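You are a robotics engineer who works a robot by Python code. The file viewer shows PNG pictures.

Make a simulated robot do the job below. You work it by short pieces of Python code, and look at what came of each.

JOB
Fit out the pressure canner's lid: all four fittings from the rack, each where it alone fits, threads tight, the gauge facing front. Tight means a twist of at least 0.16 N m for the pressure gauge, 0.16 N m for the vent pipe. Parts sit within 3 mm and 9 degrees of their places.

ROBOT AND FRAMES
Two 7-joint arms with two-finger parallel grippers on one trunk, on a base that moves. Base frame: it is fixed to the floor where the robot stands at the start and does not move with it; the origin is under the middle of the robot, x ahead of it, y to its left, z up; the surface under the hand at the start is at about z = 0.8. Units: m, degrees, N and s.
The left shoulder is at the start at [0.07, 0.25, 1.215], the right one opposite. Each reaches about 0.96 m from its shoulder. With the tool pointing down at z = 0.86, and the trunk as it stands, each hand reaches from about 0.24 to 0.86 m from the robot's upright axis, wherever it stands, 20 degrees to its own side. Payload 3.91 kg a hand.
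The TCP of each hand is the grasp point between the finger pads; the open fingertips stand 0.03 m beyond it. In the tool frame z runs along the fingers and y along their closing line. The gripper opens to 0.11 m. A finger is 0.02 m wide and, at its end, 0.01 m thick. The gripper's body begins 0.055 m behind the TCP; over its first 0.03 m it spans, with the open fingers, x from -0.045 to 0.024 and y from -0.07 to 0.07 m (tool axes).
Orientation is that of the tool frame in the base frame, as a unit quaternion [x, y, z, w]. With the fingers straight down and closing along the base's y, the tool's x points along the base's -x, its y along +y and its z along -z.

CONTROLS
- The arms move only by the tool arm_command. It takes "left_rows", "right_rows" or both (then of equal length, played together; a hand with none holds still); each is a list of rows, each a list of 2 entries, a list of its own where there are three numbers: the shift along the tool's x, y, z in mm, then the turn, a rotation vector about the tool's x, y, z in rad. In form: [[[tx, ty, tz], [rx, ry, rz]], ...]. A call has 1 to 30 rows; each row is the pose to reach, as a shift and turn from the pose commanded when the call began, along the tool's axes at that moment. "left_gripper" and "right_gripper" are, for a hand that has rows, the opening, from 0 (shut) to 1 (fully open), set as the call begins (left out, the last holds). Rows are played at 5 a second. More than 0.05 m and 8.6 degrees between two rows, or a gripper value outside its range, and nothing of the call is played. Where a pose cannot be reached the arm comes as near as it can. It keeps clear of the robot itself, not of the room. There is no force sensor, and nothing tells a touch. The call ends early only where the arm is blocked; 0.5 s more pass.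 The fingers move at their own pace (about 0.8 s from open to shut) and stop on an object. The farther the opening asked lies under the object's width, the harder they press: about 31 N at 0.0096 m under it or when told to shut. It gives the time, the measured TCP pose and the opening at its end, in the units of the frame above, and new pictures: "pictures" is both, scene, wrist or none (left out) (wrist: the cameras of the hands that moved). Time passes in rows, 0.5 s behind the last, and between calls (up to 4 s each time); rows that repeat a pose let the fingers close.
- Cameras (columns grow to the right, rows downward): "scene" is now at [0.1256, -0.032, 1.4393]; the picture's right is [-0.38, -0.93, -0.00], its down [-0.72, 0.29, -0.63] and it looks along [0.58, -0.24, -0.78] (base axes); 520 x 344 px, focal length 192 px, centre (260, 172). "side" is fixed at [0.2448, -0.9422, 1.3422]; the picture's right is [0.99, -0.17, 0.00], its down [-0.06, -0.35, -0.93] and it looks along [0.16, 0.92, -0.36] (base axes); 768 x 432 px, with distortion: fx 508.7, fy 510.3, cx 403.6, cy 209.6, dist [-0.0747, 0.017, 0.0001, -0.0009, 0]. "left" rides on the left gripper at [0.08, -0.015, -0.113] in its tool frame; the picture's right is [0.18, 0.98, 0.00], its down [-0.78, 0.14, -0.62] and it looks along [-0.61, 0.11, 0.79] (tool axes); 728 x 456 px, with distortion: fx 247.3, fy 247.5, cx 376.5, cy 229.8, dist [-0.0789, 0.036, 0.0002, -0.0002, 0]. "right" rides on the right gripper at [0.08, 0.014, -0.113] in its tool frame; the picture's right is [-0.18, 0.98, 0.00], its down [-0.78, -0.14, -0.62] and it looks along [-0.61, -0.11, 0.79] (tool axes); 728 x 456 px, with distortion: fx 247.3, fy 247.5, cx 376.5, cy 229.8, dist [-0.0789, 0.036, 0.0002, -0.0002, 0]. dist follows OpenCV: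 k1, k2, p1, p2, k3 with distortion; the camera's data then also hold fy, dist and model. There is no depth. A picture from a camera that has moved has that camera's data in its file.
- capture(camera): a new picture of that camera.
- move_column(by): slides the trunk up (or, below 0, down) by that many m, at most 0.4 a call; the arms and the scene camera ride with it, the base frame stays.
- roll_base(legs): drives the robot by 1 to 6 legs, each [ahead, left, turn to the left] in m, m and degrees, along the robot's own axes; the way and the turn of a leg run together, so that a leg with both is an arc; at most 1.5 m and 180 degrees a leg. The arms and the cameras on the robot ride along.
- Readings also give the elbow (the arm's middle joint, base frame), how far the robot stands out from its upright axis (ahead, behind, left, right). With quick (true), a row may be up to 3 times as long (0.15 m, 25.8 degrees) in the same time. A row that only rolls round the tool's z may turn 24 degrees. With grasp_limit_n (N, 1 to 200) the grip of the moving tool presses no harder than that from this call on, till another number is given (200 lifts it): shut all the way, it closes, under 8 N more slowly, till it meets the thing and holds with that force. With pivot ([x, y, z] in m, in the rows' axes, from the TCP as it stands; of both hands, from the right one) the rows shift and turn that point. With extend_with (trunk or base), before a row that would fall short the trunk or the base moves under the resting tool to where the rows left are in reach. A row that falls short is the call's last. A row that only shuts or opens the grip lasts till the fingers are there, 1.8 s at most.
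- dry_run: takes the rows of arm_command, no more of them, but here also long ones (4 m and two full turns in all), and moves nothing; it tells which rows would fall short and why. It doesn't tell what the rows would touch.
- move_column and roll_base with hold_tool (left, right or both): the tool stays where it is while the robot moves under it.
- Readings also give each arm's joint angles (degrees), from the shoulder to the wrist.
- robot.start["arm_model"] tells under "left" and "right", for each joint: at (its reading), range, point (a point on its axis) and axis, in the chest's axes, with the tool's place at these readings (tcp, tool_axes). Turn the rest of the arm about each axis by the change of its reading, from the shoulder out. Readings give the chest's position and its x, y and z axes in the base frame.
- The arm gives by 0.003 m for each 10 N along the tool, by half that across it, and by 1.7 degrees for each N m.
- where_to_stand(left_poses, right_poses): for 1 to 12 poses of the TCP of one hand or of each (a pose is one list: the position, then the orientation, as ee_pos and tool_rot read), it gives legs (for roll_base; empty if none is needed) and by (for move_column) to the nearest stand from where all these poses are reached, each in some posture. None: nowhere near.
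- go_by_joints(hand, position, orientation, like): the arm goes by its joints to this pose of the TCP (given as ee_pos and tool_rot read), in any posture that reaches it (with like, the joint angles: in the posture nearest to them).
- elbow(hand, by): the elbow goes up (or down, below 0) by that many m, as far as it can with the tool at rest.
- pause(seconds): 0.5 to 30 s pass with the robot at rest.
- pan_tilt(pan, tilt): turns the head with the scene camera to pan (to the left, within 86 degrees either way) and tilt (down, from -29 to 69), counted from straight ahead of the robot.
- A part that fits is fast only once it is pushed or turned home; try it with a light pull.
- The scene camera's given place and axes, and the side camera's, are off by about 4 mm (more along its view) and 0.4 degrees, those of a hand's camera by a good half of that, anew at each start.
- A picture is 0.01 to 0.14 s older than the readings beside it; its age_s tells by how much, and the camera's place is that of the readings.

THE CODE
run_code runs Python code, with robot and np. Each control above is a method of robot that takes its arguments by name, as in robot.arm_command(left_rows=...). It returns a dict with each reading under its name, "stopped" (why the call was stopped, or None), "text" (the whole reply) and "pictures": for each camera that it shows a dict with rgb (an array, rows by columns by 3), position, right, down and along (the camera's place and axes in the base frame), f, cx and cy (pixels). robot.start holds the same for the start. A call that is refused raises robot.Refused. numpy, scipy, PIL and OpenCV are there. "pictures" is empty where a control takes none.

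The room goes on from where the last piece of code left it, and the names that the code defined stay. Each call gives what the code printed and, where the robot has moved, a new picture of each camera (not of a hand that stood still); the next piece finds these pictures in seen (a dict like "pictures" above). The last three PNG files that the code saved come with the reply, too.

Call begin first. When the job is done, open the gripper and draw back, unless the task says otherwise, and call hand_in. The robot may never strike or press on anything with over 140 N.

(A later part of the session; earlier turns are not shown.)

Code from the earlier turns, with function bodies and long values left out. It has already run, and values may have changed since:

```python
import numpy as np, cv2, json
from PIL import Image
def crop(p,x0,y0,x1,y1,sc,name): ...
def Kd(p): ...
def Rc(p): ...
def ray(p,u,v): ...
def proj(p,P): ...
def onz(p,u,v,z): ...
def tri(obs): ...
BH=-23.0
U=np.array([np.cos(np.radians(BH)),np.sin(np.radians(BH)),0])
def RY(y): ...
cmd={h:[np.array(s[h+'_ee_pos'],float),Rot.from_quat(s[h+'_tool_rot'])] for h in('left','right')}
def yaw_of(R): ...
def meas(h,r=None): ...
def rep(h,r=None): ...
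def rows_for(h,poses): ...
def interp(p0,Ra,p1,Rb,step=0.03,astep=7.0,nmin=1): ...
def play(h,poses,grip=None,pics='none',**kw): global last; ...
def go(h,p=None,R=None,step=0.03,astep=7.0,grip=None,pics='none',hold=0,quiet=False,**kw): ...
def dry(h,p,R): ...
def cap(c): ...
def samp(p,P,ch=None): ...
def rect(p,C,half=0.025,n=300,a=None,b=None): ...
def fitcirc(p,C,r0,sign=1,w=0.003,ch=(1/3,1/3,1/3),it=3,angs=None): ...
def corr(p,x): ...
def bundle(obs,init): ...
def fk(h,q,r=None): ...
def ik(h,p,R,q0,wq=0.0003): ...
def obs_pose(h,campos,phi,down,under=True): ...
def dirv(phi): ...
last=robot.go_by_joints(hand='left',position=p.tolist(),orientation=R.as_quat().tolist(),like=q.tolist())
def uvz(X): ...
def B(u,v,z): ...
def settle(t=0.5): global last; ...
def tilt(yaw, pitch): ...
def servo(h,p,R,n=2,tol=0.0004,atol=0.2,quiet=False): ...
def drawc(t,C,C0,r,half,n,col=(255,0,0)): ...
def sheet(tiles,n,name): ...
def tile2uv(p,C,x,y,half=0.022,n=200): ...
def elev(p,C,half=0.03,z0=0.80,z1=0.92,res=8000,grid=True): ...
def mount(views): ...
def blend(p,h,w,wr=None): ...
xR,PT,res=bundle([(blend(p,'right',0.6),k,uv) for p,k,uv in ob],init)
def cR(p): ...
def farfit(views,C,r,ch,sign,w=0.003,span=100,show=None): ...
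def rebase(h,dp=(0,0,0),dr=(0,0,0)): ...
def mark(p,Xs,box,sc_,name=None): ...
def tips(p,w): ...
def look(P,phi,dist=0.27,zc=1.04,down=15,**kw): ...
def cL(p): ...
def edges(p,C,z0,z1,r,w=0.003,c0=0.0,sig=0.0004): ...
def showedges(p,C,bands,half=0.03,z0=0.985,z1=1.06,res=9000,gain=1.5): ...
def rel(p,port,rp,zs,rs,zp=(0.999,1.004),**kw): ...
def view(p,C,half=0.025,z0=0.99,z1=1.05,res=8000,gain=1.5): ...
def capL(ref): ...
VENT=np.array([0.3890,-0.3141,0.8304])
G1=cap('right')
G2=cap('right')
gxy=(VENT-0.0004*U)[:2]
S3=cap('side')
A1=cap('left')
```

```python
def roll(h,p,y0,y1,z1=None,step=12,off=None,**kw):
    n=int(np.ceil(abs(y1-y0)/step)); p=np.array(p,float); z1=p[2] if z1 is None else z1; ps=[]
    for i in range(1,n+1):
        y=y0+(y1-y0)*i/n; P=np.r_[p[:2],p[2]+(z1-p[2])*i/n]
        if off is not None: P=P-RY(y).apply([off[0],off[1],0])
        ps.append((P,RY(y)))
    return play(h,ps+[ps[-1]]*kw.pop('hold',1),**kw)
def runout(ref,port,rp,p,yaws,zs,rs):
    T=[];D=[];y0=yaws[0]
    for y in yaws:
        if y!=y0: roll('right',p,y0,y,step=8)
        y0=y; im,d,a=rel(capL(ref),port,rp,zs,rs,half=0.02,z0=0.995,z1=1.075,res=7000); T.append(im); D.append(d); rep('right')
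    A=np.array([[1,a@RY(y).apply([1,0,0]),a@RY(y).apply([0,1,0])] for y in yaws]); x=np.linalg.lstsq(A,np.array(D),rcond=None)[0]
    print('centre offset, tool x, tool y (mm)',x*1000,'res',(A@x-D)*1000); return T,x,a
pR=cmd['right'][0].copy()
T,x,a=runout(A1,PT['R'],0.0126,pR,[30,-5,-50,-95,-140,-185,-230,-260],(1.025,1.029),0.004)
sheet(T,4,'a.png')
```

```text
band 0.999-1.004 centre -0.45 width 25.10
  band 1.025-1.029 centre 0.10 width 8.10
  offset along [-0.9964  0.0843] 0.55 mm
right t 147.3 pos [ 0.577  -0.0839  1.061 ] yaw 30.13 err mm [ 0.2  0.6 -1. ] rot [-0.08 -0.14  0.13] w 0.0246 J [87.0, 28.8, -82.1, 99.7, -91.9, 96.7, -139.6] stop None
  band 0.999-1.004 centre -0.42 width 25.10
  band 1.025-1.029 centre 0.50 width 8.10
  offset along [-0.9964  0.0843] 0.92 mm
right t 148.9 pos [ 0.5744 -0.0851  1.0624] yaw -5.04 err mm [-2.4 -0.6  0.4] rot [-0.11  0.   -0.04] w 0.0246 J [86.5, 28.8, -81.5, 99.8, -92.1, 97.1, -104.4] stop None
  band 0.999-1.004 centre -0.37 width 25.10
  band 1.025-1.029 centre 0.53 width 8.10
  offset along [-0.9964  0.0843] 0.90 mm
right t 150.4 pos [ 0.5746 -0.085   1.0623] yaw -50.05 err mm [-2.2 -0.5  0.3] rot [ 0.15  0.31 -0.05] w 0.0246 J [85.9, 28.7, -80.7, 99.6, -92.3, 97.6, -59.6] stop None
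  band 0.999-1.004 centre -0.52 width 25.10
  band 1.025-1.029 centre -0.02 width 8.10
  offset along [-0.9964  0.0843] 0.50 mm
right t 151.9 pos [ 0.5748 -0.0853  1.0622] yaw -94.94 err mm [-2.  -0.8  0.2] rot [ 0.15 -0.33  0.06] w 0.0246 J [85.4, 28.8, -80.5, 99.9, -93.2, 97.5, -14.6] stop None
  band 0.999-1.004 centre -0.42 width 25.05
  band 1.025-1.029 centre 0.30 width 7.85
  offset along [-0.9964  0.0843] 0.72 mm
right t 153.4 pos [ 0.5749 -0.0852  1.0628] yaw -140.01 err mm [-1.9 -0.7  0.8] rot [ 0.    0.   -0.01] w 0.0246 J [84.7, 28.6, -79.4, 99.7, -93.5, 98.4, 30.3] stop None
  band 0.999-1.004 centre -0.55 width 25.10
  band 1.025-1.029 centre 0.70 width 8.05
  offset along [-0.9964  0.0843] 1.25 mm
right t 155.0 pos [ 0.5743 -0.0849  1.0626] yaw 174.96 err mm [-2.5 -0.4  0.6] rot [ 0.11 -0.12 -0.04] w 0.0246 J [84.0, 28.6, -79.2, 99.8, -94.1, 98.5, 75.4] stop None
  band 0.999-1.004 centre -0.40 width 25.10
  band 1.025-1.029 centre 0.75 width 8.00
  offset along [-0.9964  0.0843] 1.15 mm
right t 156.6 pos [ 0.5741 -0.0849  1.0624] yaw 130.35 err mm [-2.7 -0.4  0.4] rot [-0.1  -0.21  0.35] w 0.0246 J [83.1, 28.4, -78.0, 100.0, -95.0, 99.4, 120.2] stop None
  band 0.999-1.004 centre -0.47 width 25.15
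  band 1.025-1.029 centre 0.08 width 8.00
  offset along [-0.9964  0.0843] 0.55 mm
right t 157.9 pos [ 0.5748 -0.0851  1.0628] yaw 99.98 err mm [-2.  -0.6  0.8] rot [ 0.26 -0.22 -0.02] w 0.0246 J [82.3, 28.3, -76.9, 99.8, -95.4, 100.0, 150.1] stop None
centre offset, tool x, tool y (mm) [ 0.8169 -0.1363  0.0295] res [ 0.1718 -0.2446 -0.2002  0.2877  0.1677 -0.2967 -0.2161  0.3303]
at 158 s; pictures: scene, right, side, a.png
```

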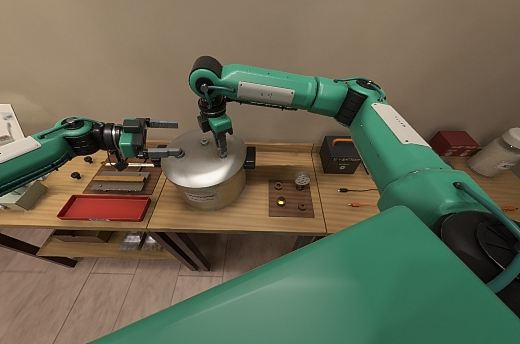

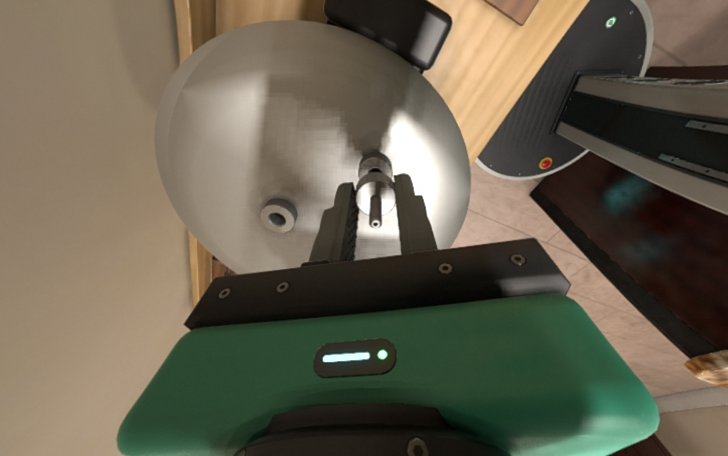

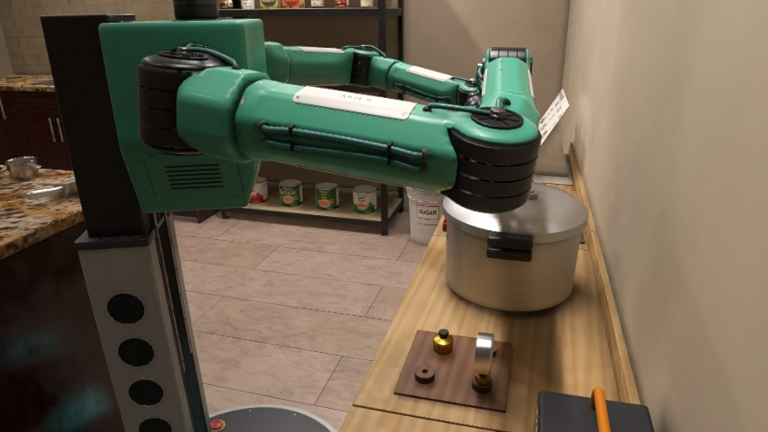

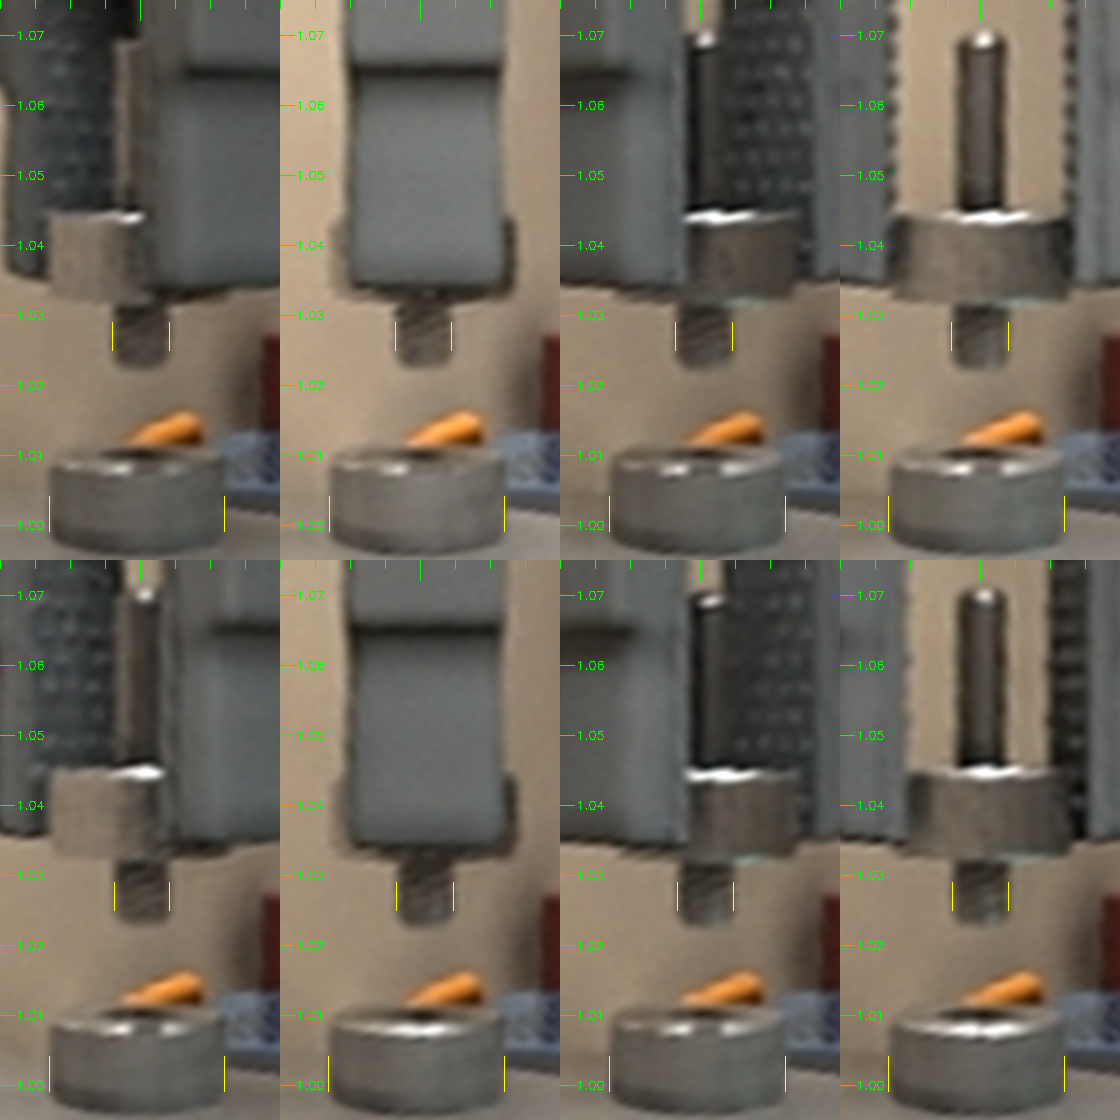

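```python
pR=pR+[0.0008,0,0]
roll('right',pR,-260,48,step=15)
last=robot.elbow(hand='right',by=0.05); rep('right'); print(last['right_elbow'])
pR[2]=1.0525
go('right',pR,48,step=0.003,hold=2); settle()
im1,d1,a1=rel(capL(A1),PT['R'],0.0126,(1.0155,1.0195),0.004,half=0.02,z0=0.995,z1=1.05,res=12000)
look(PT['R'],-68,0.29,1.06,quiet=True); look(PT['R'],-40,0.27,1.05); rep('right')
A2=cap('left'); im2,d2,a2=rel(A2,PT['R'],0.0126,(1.0155,1.0195),0.004,half=0.02,z0=0.995,z1=1.05,res=12000)
print(np.linalg.solve(np.array([a1[:2],a2[:2]]),[d1,d2])*1000)
sheet([im1,im2],2,'a.png')
```

```text
right t 163.3 pos [ 0.577  -0.0849  1.0614] yaw 47.90 err mm [-0.6 -0.4 -0.6] rot [ 0.   0.  -0.1] w 0.0246 J [85.9, 28.8, -82.5, 99.6, -93.0, 95.9, -157.6] stop None
[0.4304, -0.4269, 1.2176]
right t 164.6 pos [ 0.5774 -0.086   1.0517] yaw 47.90 err mm [-0.2 -1.5 -0.8] rot [ 0.05 -0.1  -0.1 ] w 0.0246 J [85.2, 28.9, -83.0, 99.7, -93.7, 95.2, -157.7] stop None
  band 0.999-1.004 centre -0.37 width 25.15
  band 1.016-1.020 centre -0.65 width 8.00
  offset along [-0.9964  0.0843] -0.28 mm
left t 169.1 pos [0.4788 0.0179 1.0988] yaw -40.02 err mm [-0.2  0.9  0.8] rot [ 0.16  0.25 -0.04] w 0.1102 J [99.9, 35.9, -120.4, 139.9, -8.3, -61.2, 106.7] stop None
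right t 169.6 pos [ 0.5766 -0.0852  1.0525] yaw 47.90 err mm [-1.  -0.7  0. ] rot [ 0.05 -0.1  -0.1 ] w 0.0246 J [84.8, 28.9, -83.2, 99.6, -94.1, 94.8, -157.7] stop None
  band 0.999-1.004 centre -1.37 width 24.95
  band 1.016-1.020 centre -1.92 width 8.00
  offset along [-0.649  -0.7608] -0.55 mm
[0.3145 0.4547]
at 170 s; pictures: scene, right, left, side, a.png
```

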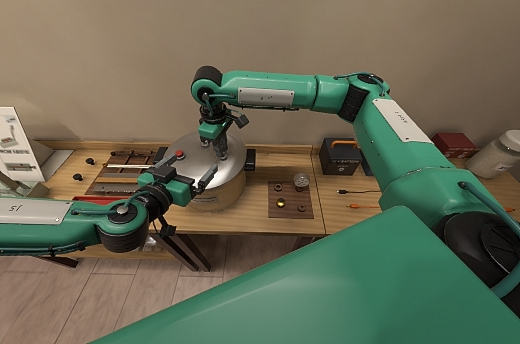

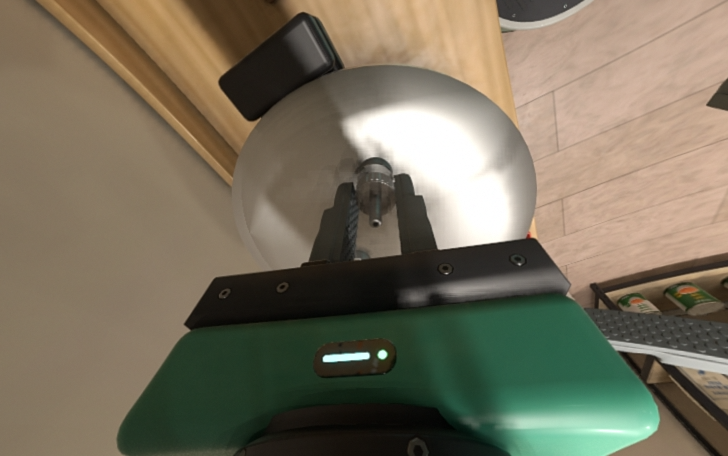

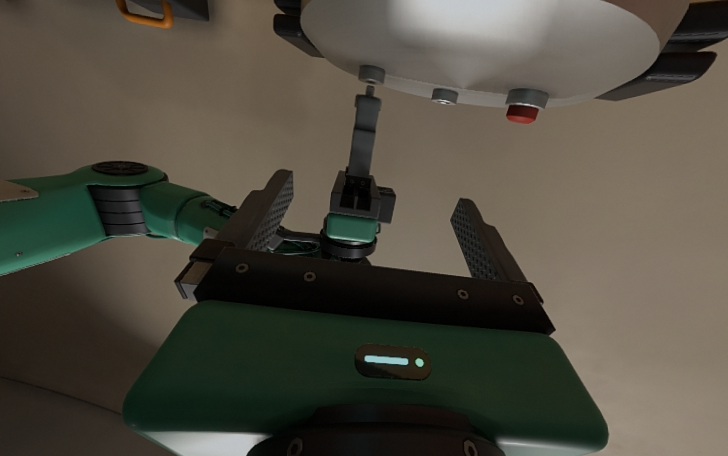

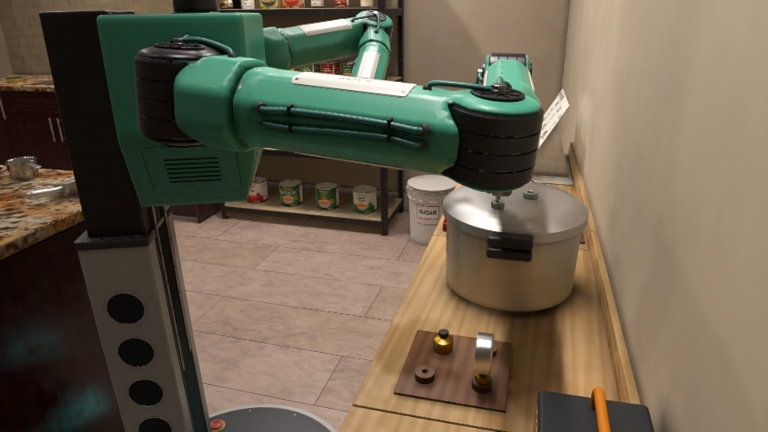

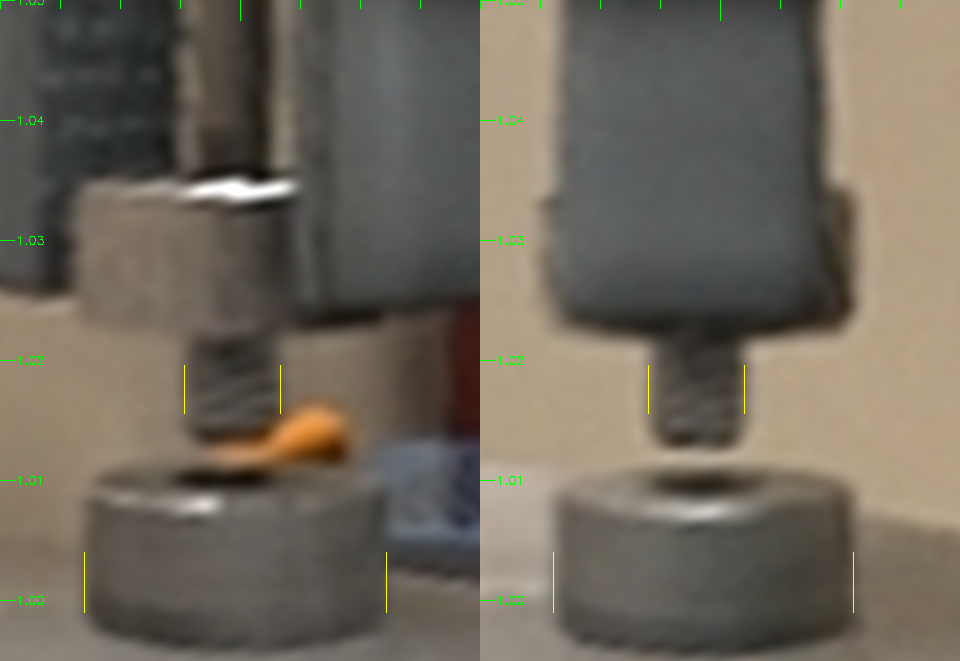

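```python
pR[:2]+=[-0.0002,-0.0004]
T=[]
for z in (1.050,1.048,1.046,1.0445,1.043):
    pR[2]=z; go('right',pR,48,step=0.001,hold=1); T.append(view(capL(A2),PT['R'],0.02,0.995,1.045,10000))
sheet(T,3,'a.png')
```

```text
right t 170.4 pos [ 0.5765 -0.0853  1.0514] yaw 47.90 err mm [-0.9 -0.4  1.4] rot [ 0.05 -0.1  -0.1 ] w 0.0246 J [84.6, 28.9, -83.3, 99.7, -94.2, 94.7, -157.7] stop None
right t 171.3 pos [ 0.5769 -0.0861  1.0479] yaw 47.90 err mm [-0.5 -1.2 -0.1] rot [ 0.05 -0.1  -0.1 ] w 0.0246 J [84.5, 29.0, -83.4, 99.7, -94.4, 94.5, -157.7] stop None
right t 172.2 pos [ 0.577  -0.0853  1.0453] yaw 47.90 err mm [-0.4 -0.4 -0.7] rot [ 0.   0.  -0.1] w 0.0246 J [84.3, 28.9, -83.5, 99.6, -94.6, 94.4, -157.8] stop None
right t 173.2 pos [ 0.5772 -0.0868  1.0452] yaw 47.90 err mm [-0.2 -1.9  0.7] rot [ 0.05 -0.1  -0.1 ] w 0.0246 J [84.2, 29.0, -83.6, 99.7, -94.7, 94.2, -157.8] stop None
right t 173.9 pos [ 0.5778 -0.0847  1.0441] yaw 47.90 err mm [0.4 0.2 1.1] rot [ 0.   0.  -0.1] w 0.0246 J [84.1, 29.0, -83.6, 99.6, -94.8, 94.2, -157.8] stop None
at 174 s; pictures: scene, right, side, a.png
```

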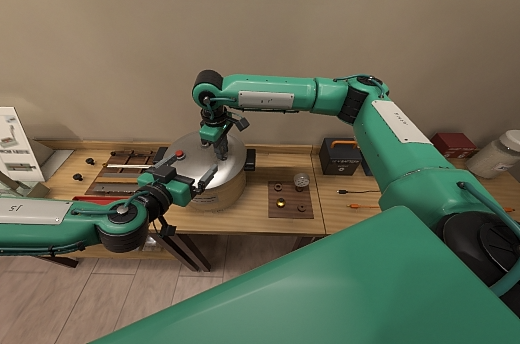

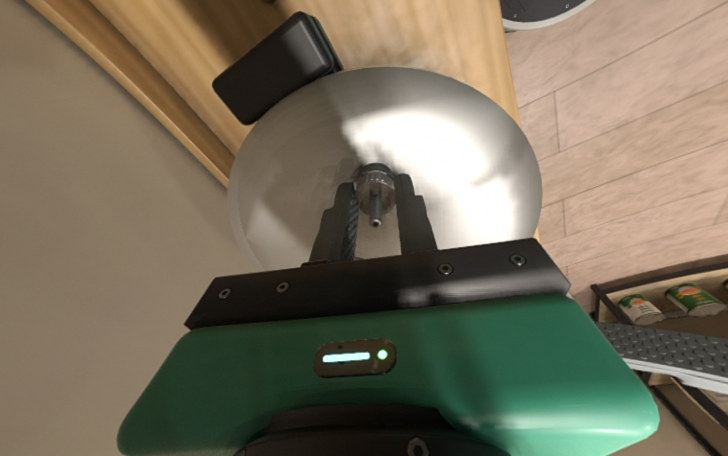

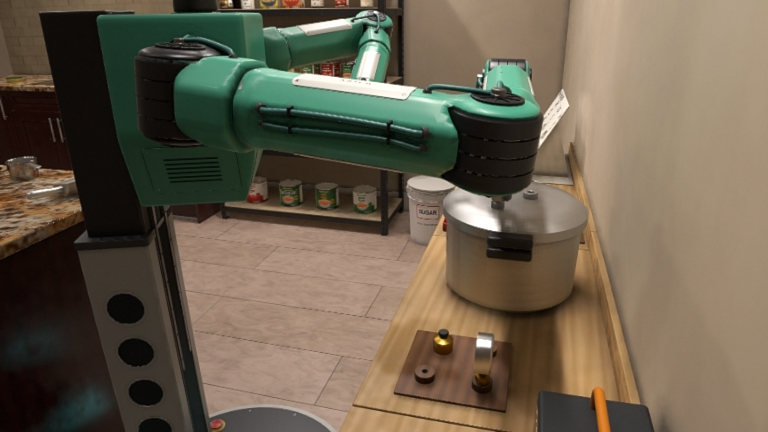

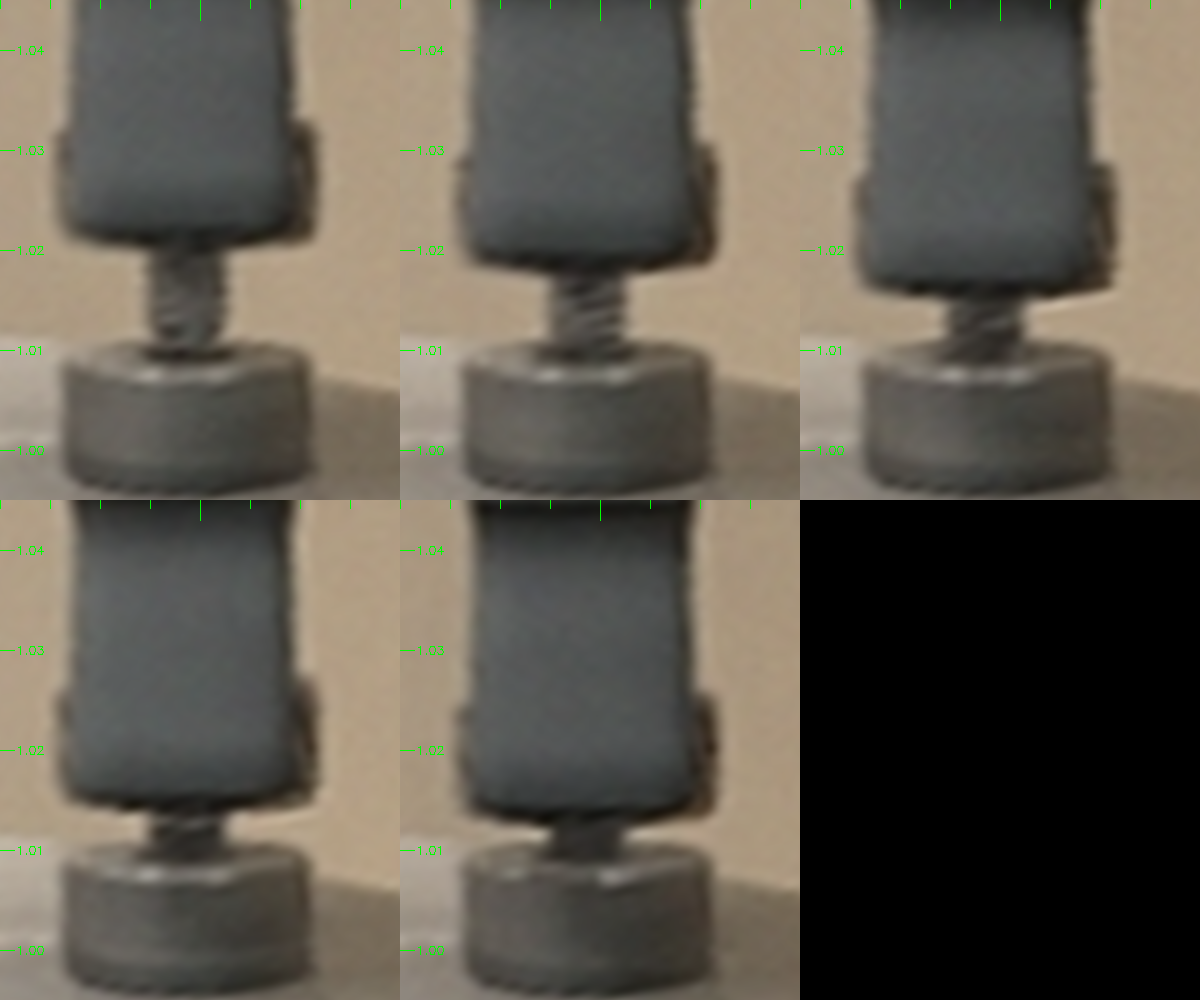

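```python
T=[]
for z in (1.042,1.041,1.040):
    pR[2]=z; go('right',pR,48,step=0.001,hold=1); T.append(view(capL(A2),PT['R'],0.02,0.995,1.045,10000))
sheet(T,3,'a.png')
```

```text
right t 174.4 pos [ 0.5778 -0.0847  1.0441] yaw 47.90 err mm [0.4 0.2 2.1] rot [ 0.   0.  -0.1] w 0.0246 J [84.1, 28.9, -83.7, 99.5, -94.8, 94.2, -157.9] stop None
right t 175.1 pos [ 0.5778 -0.0847  1.0441] yaw 47.90 err mm [0.4 0.2 3.1] rot [ 0.05 -0.1  -0.1 ] w 0.0246 J [84.0, 29.0, -83.6, 99.6, -94.8, 94.1, -157.9] stop None
right t 175.6 pos [ 0.5778 -0.0847  1.0441] yaw 47.90 err mm [0.4 0.2 4.1] rot [ 0.05 -0.1  -0.1 ] w 0.0246 J [84.0, 29.0, -83.6, 99.5, -94.8, 94.1, -157.9] stop None
at 176 s; pictures: scene, side, a.png
```

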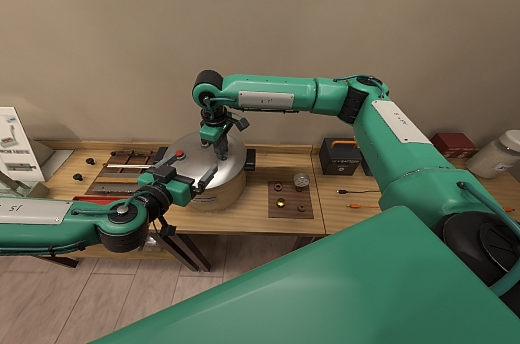

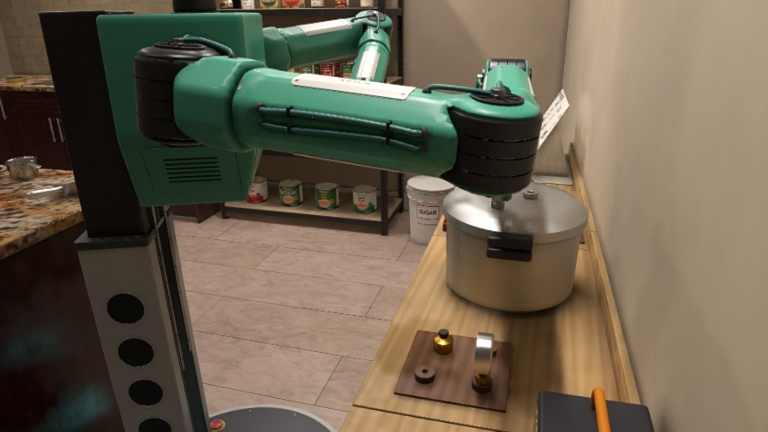

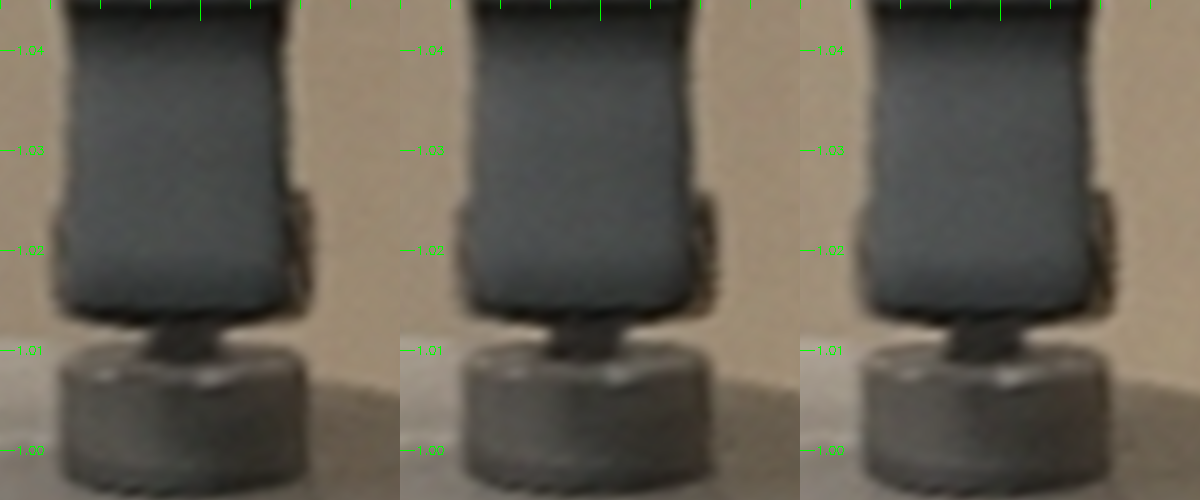

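```python
def lag(h='right'):
    p,R=meas(h); return np.degrees((R*cmd[h][1].inv()).as_rotvec())[2], (p-cmd[h][0])*1000
pR[2]=1.0415; go('right',pR,48,grip=0.0,hold=2,grasp_limit_n=18)
T=[];RW=[]; y=48
for i in range(6):
    z1=pR[2]-0.003*25/360
    roll('right',pR,y,y-25,z1=z1,step=6); y-=25; pR[2]=z1
    l,e=lag(); print(y,'z %.4f'%z1,'lag %.2f'%l,e,last['right_gripper_width'],last['right_joint angles'][6])
    T.append(view(capL(A2),PT['R'],0.02,0.995,1.045,10000)); RW.append(cap('right'))
    if l>0.5: break
sheet(T,3,'a.png')
sheet([cv2.resize(p['rgb'][150:235,335:420],None,fx=5,fy=5,interpolation=cv2.INTER_CUBIC) for p in RW],3,'b.png')
```

```text
right t 176.3 pos [ 0.5778 -0.0847  1.0441] yaw 47.90 err mm [0.4 0.2 2.6] rot [ 0.   0.  -0.1] w 0.0251 J [84.0, 28.9, -83.7, 99.5, -94.8, 94.2, -157.9] stop None
23 z 1.0413 lag 0.18 [0.3443 0.24   2.7083] 0.0251 -132.9
-2 z 1.0411 lag 0.05 [0.4443 0.34   2.8167] 0.0251 -108.1
-27 z 1.0409 lag 0.40 [0.3443 0.34   2.925 ] 0.0251 -83.5
-52 z 1.0407 lag 0.15 [0.4443 0.44   3.0333] 0.0251 -58.3
-77 z 1.0405 lag 0.32 [0.4443 0.44   3.1417] 0.0251 -33.6
-102 z 1.0402 lag -0.02 [0.3443 0.34   1.65  ] 0.0251 -8.4
at 185 s; pictures: scene, right, side, a.png, b.png
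```

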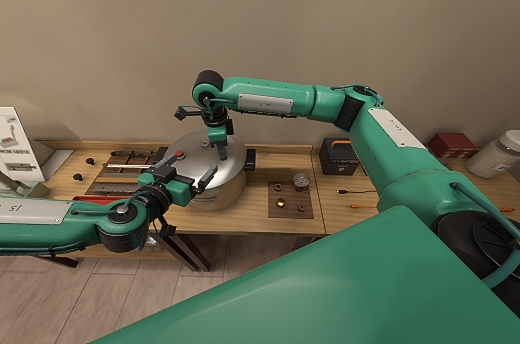

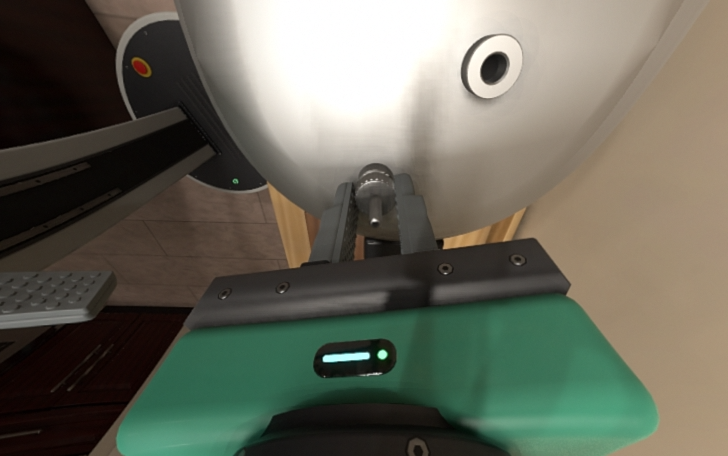

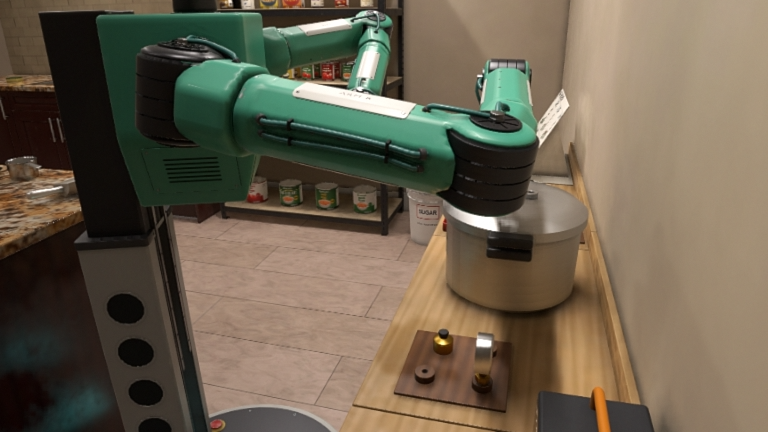

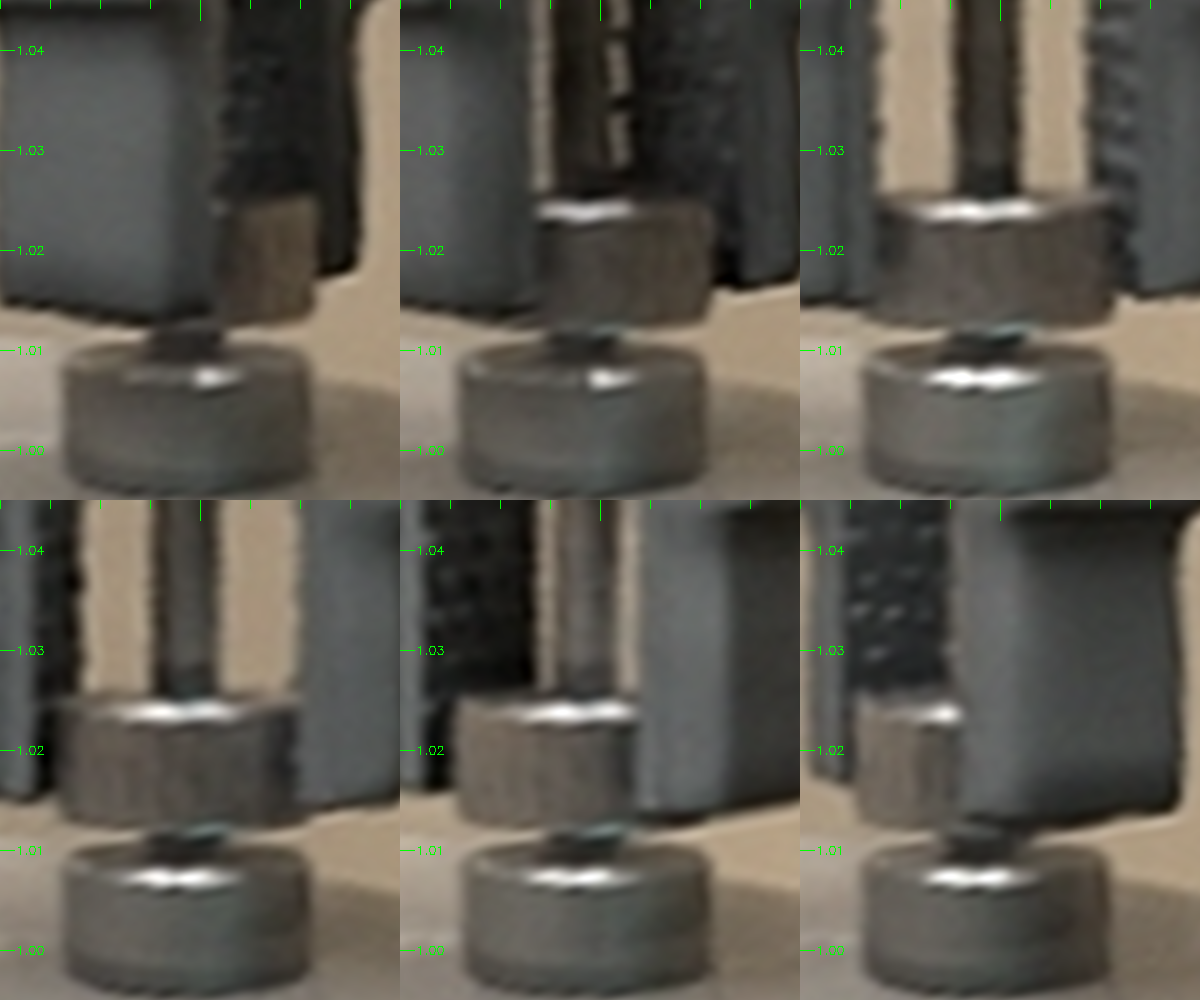

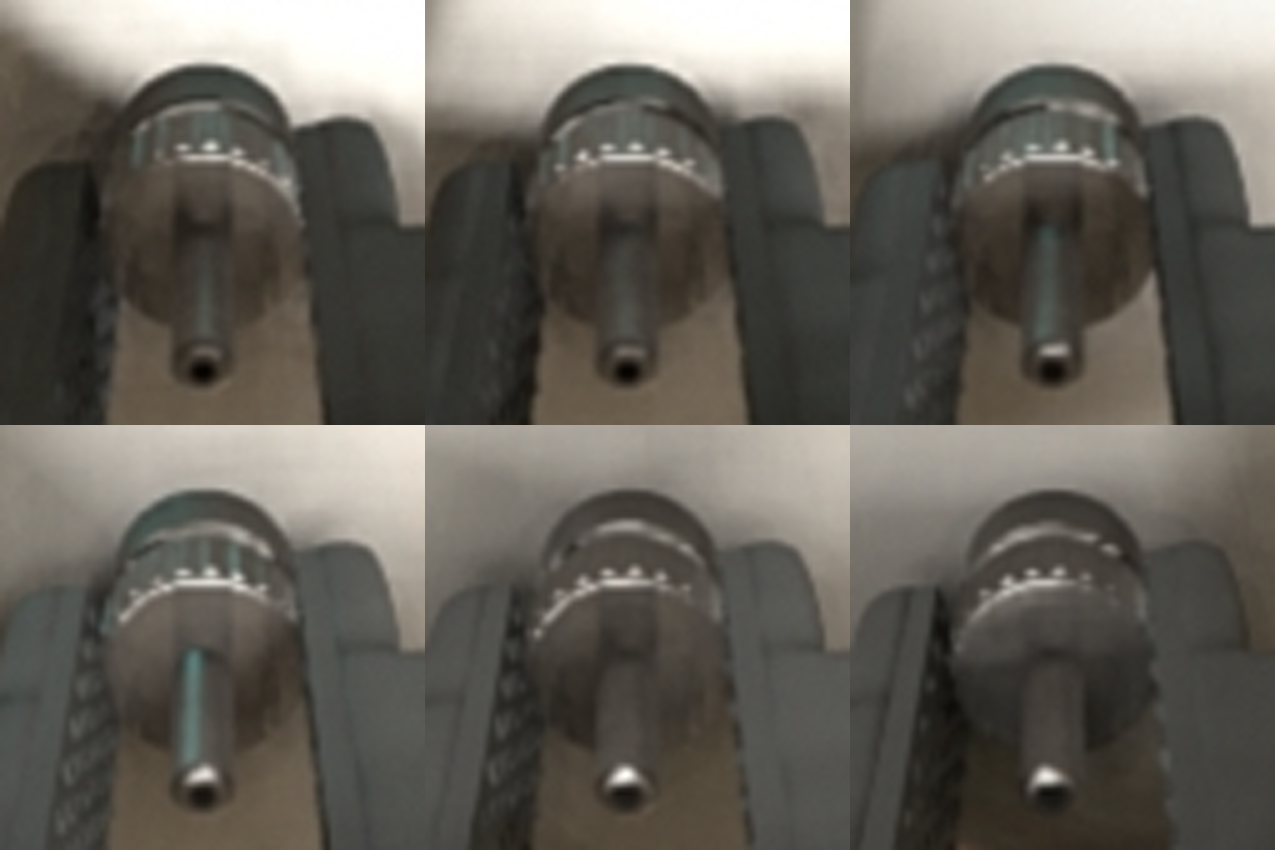

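```python
def screw(port,ref,y,yend,pitch=0.0015,dy=28,lim=0.55,box=(335,150,420,235),off=None,zr=(0.995,1.045)):
    T=[];RW=[]
    while y>yend+0.1:
        y1=max(y-dy,yend); z1=pR[2]-pitch*(y-y1)/360
        roll('right',pR,y,y1,z1=z1,step=6,off=off); y=y1; pR[2]=z1
        l,e=lag(); print(y,'z %.4f'%z1,'lag %.2f'%l,e,last['right_gripper_width'],last['right_joint angles'][6],last['right_elbow'][2])
        T.append(view(capL(ref),port,0.02,zr[0],zr[1],10000)); RW.append(cap('right'))
        if l>lim: break
    sheet(T,3,'a.png')
    sheet([cv2.resize(p['rgb'][box[1]:box[3],box[0]:box[2]],(425,425),interpolation=cv2.INTER_CUBIC) for p in RW],3,'b.png')
    return y,RW
pR[2]=1.0407
y,RW=screw(PT['R'],A2,y,-268)
```

```text
-130 z 1.0406 lag 0.41 [0.3443 0.24   1.2167] 0.0251 19.1 1.18
-158 z 1.0405 lag 0.01 [0.3443 0.24   1.2333] 0.0251 47.2 1.1731
-186 z 1.0403 lag 0.27 [0.3443 0.24   1.25  ] 0.0251 74.9 1.1671
-214 z 1.0402 lag 0.28 [0.3443 0.14   1.2667] 0.0251 102.6 1.1588
-242 z 1.0401 lag 0.41 [0.3443 0.14   1.2833] 0.0251 130.9 1.1735
-268 z 1.0400 lag 0.43 [-0.0557 -1.26    1.5917] 0.0251 156.6 1.1645
at 193 s; pictures: scene, right, side, a.png, b.png
```

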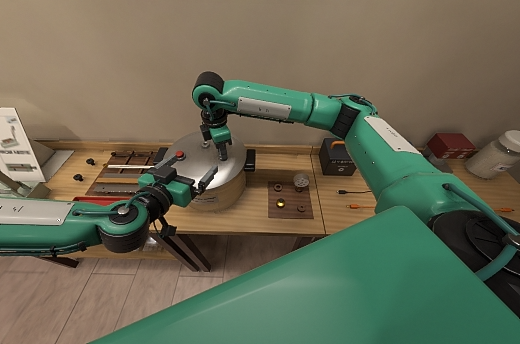

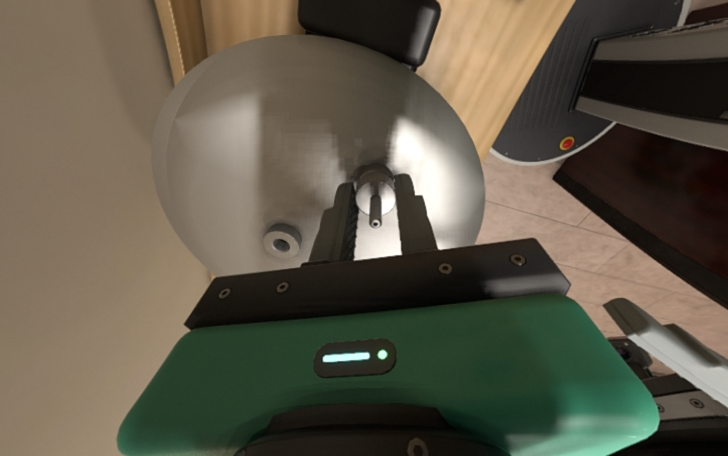

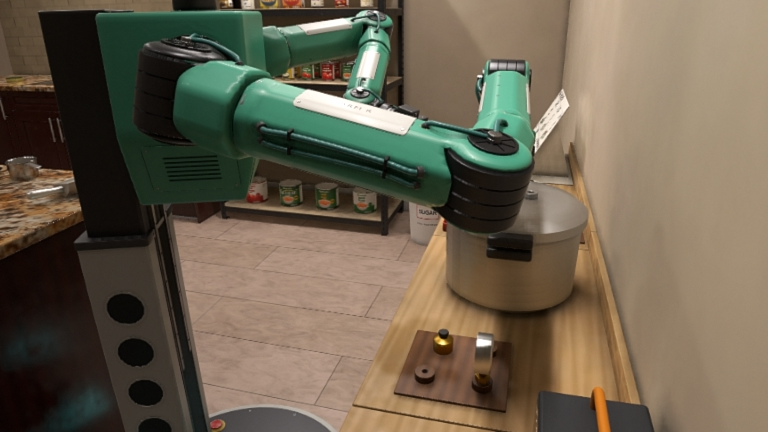

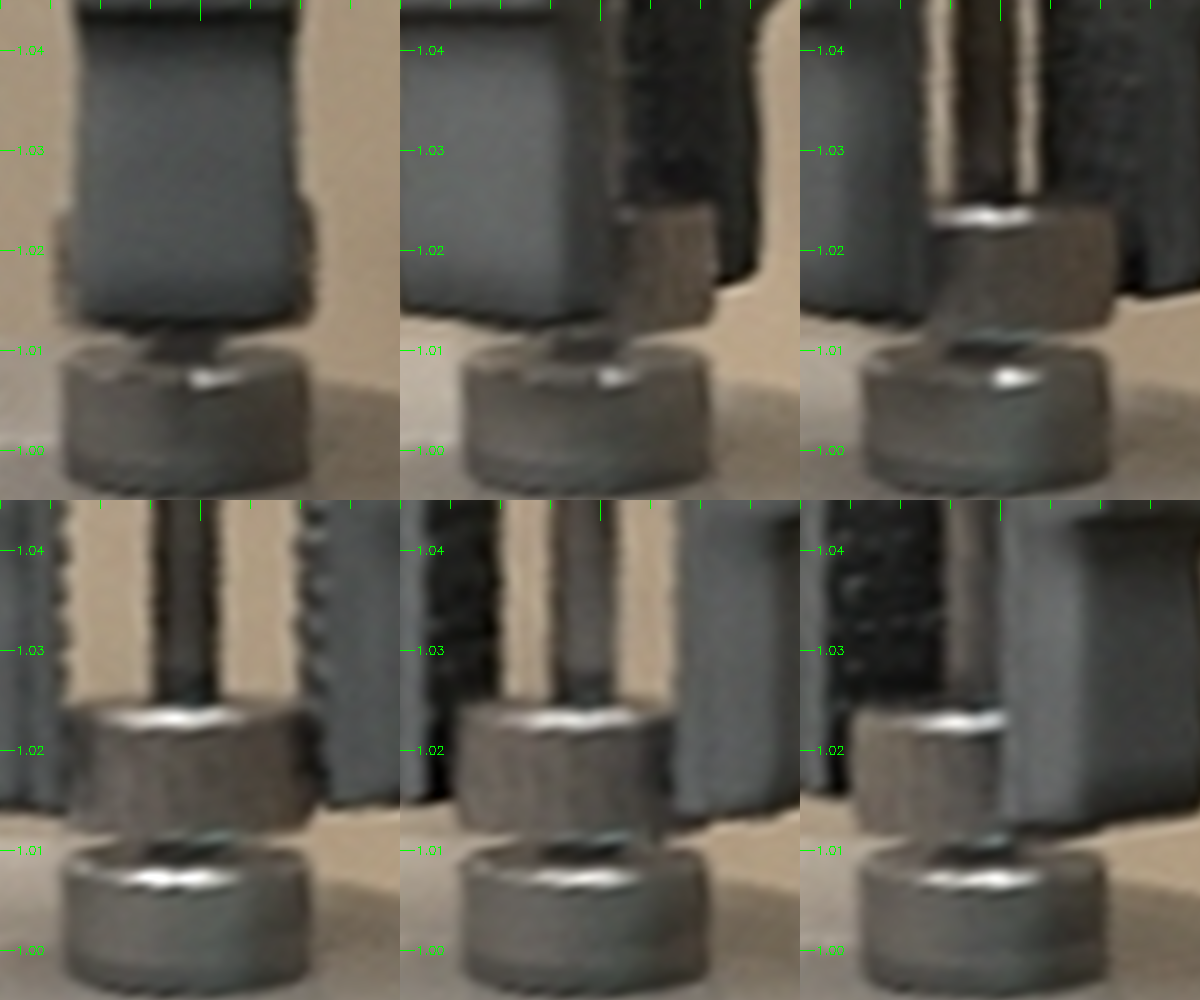

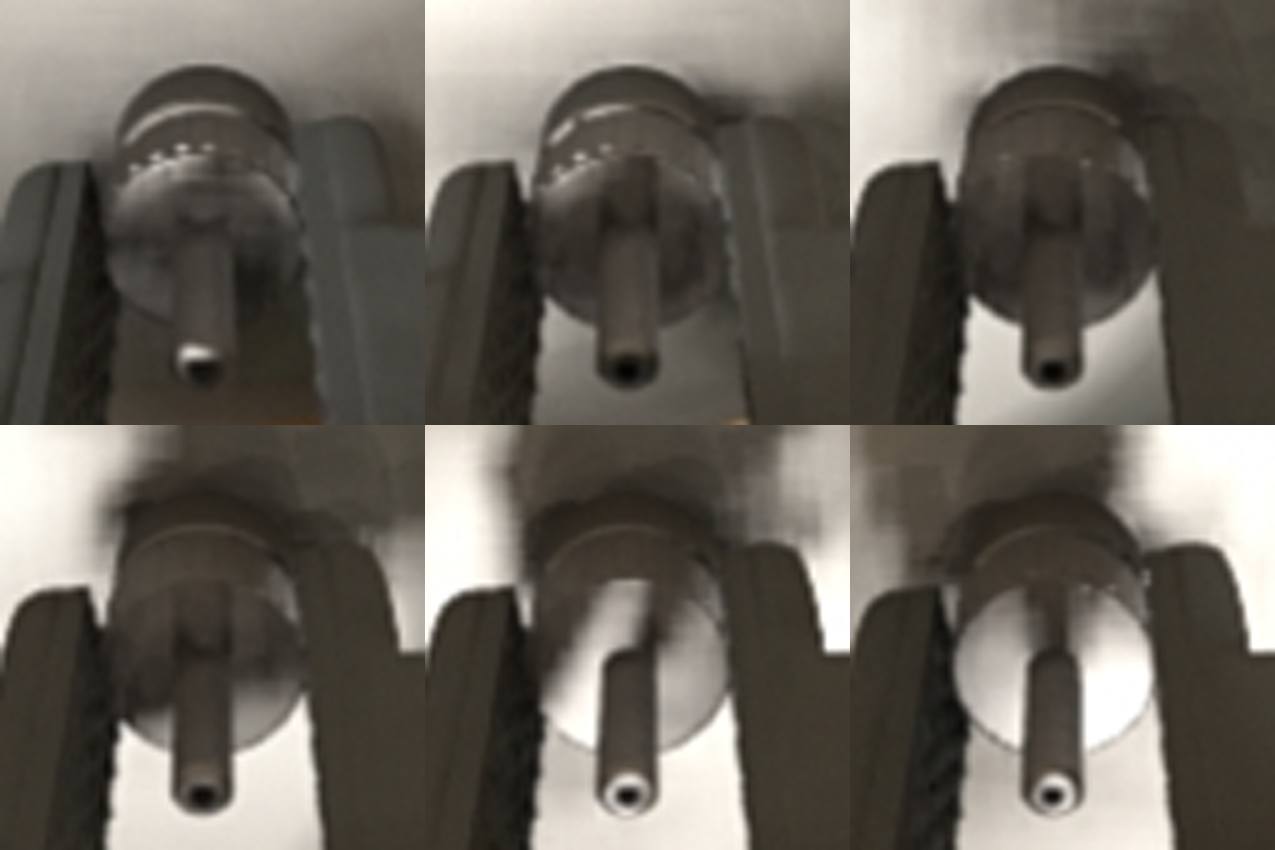

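```python
def regrip(y,zn,y0=48,force=18,op=0.38,pre=0.0008):
    pR[2]=zn; go('right',pR,y,hold=1,quiet=True)
    go('right',grip=op,hold=3,quiet=True)
    roll('right',pR,y,y0,step=15)
    go('right',grip=0.0,hold=6,grasp_limit_n=force); print(last['right_elbow'])
    pR[2]=zn-pre
    return y0
y=regrip(y,1.0419)
y,RW=screw(PT['R'],A2,y,-268,dy=27,lim=0.65)
```

```text
right t 201.4 pos [ 0.5766 -0.0847  1.0424] yaw 48.16 err mm [-0.8  0.2  0.5] rot [0.06 0.15 0.16] w 0.025 J [84.2, 29.0, -84.5, 99.5, -94.7, 93.4, -158.0] stop None
[0.4294, -0.4279, 1.2109]
21 z 1.0410 lag 0.09 [-0.8557  0.34    1.3125] 0.025 -131.0 1.2095
-6 z 1.0409 lag -0.07 [-0.8557  0.44    1.325 ] 0.025 -103.8 1.2095
-33 z 1.0408 lag 0.37 [-0.8557  0.54    1.3375] 0.025 -77.0 1.2072
-60 z 1.0407 lag 0.16 [-0.7557  0.64    1.35  ] 0.025 -49.9 1.2034
-87 z 1.0405 lag -0.08 [-0.6557  0.74    1.3625] 0.025 -22.8 1.1987
-114 z 1.0404 lag 0.08 [-0.5557  0.64    1.375 ] 0.025 3.8 1.1938
-141 z 1.0403 lag 0.01 [-0.2557 -1.06    1.2875] 0.025 30.9 1.1901
-168 z 1.0402 lag 0.29 [-0.2557 -1.26    1.3   ] 0.025 57.6 1.1923
-195 z 1.0401 lag 0.30 [-0.2557 -1.36    1.3125] 0.025 84.5 1.1851
-222 z 1.0400 lag -0.09 [-0.3557 -1.46    1.325 ] 0.025 111.7 1.18
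-249 z 1.0399 lag 0.03 [-0.3557 -1.56    1.3375] 0.025 138.6 1.1772
-268 z 1.0398 lag 0.11 [-0.4557 -1.56    1.3167] 0.025 157.5 1.1741
at 217 s; pictures: scene, side, a.png, b.png
```

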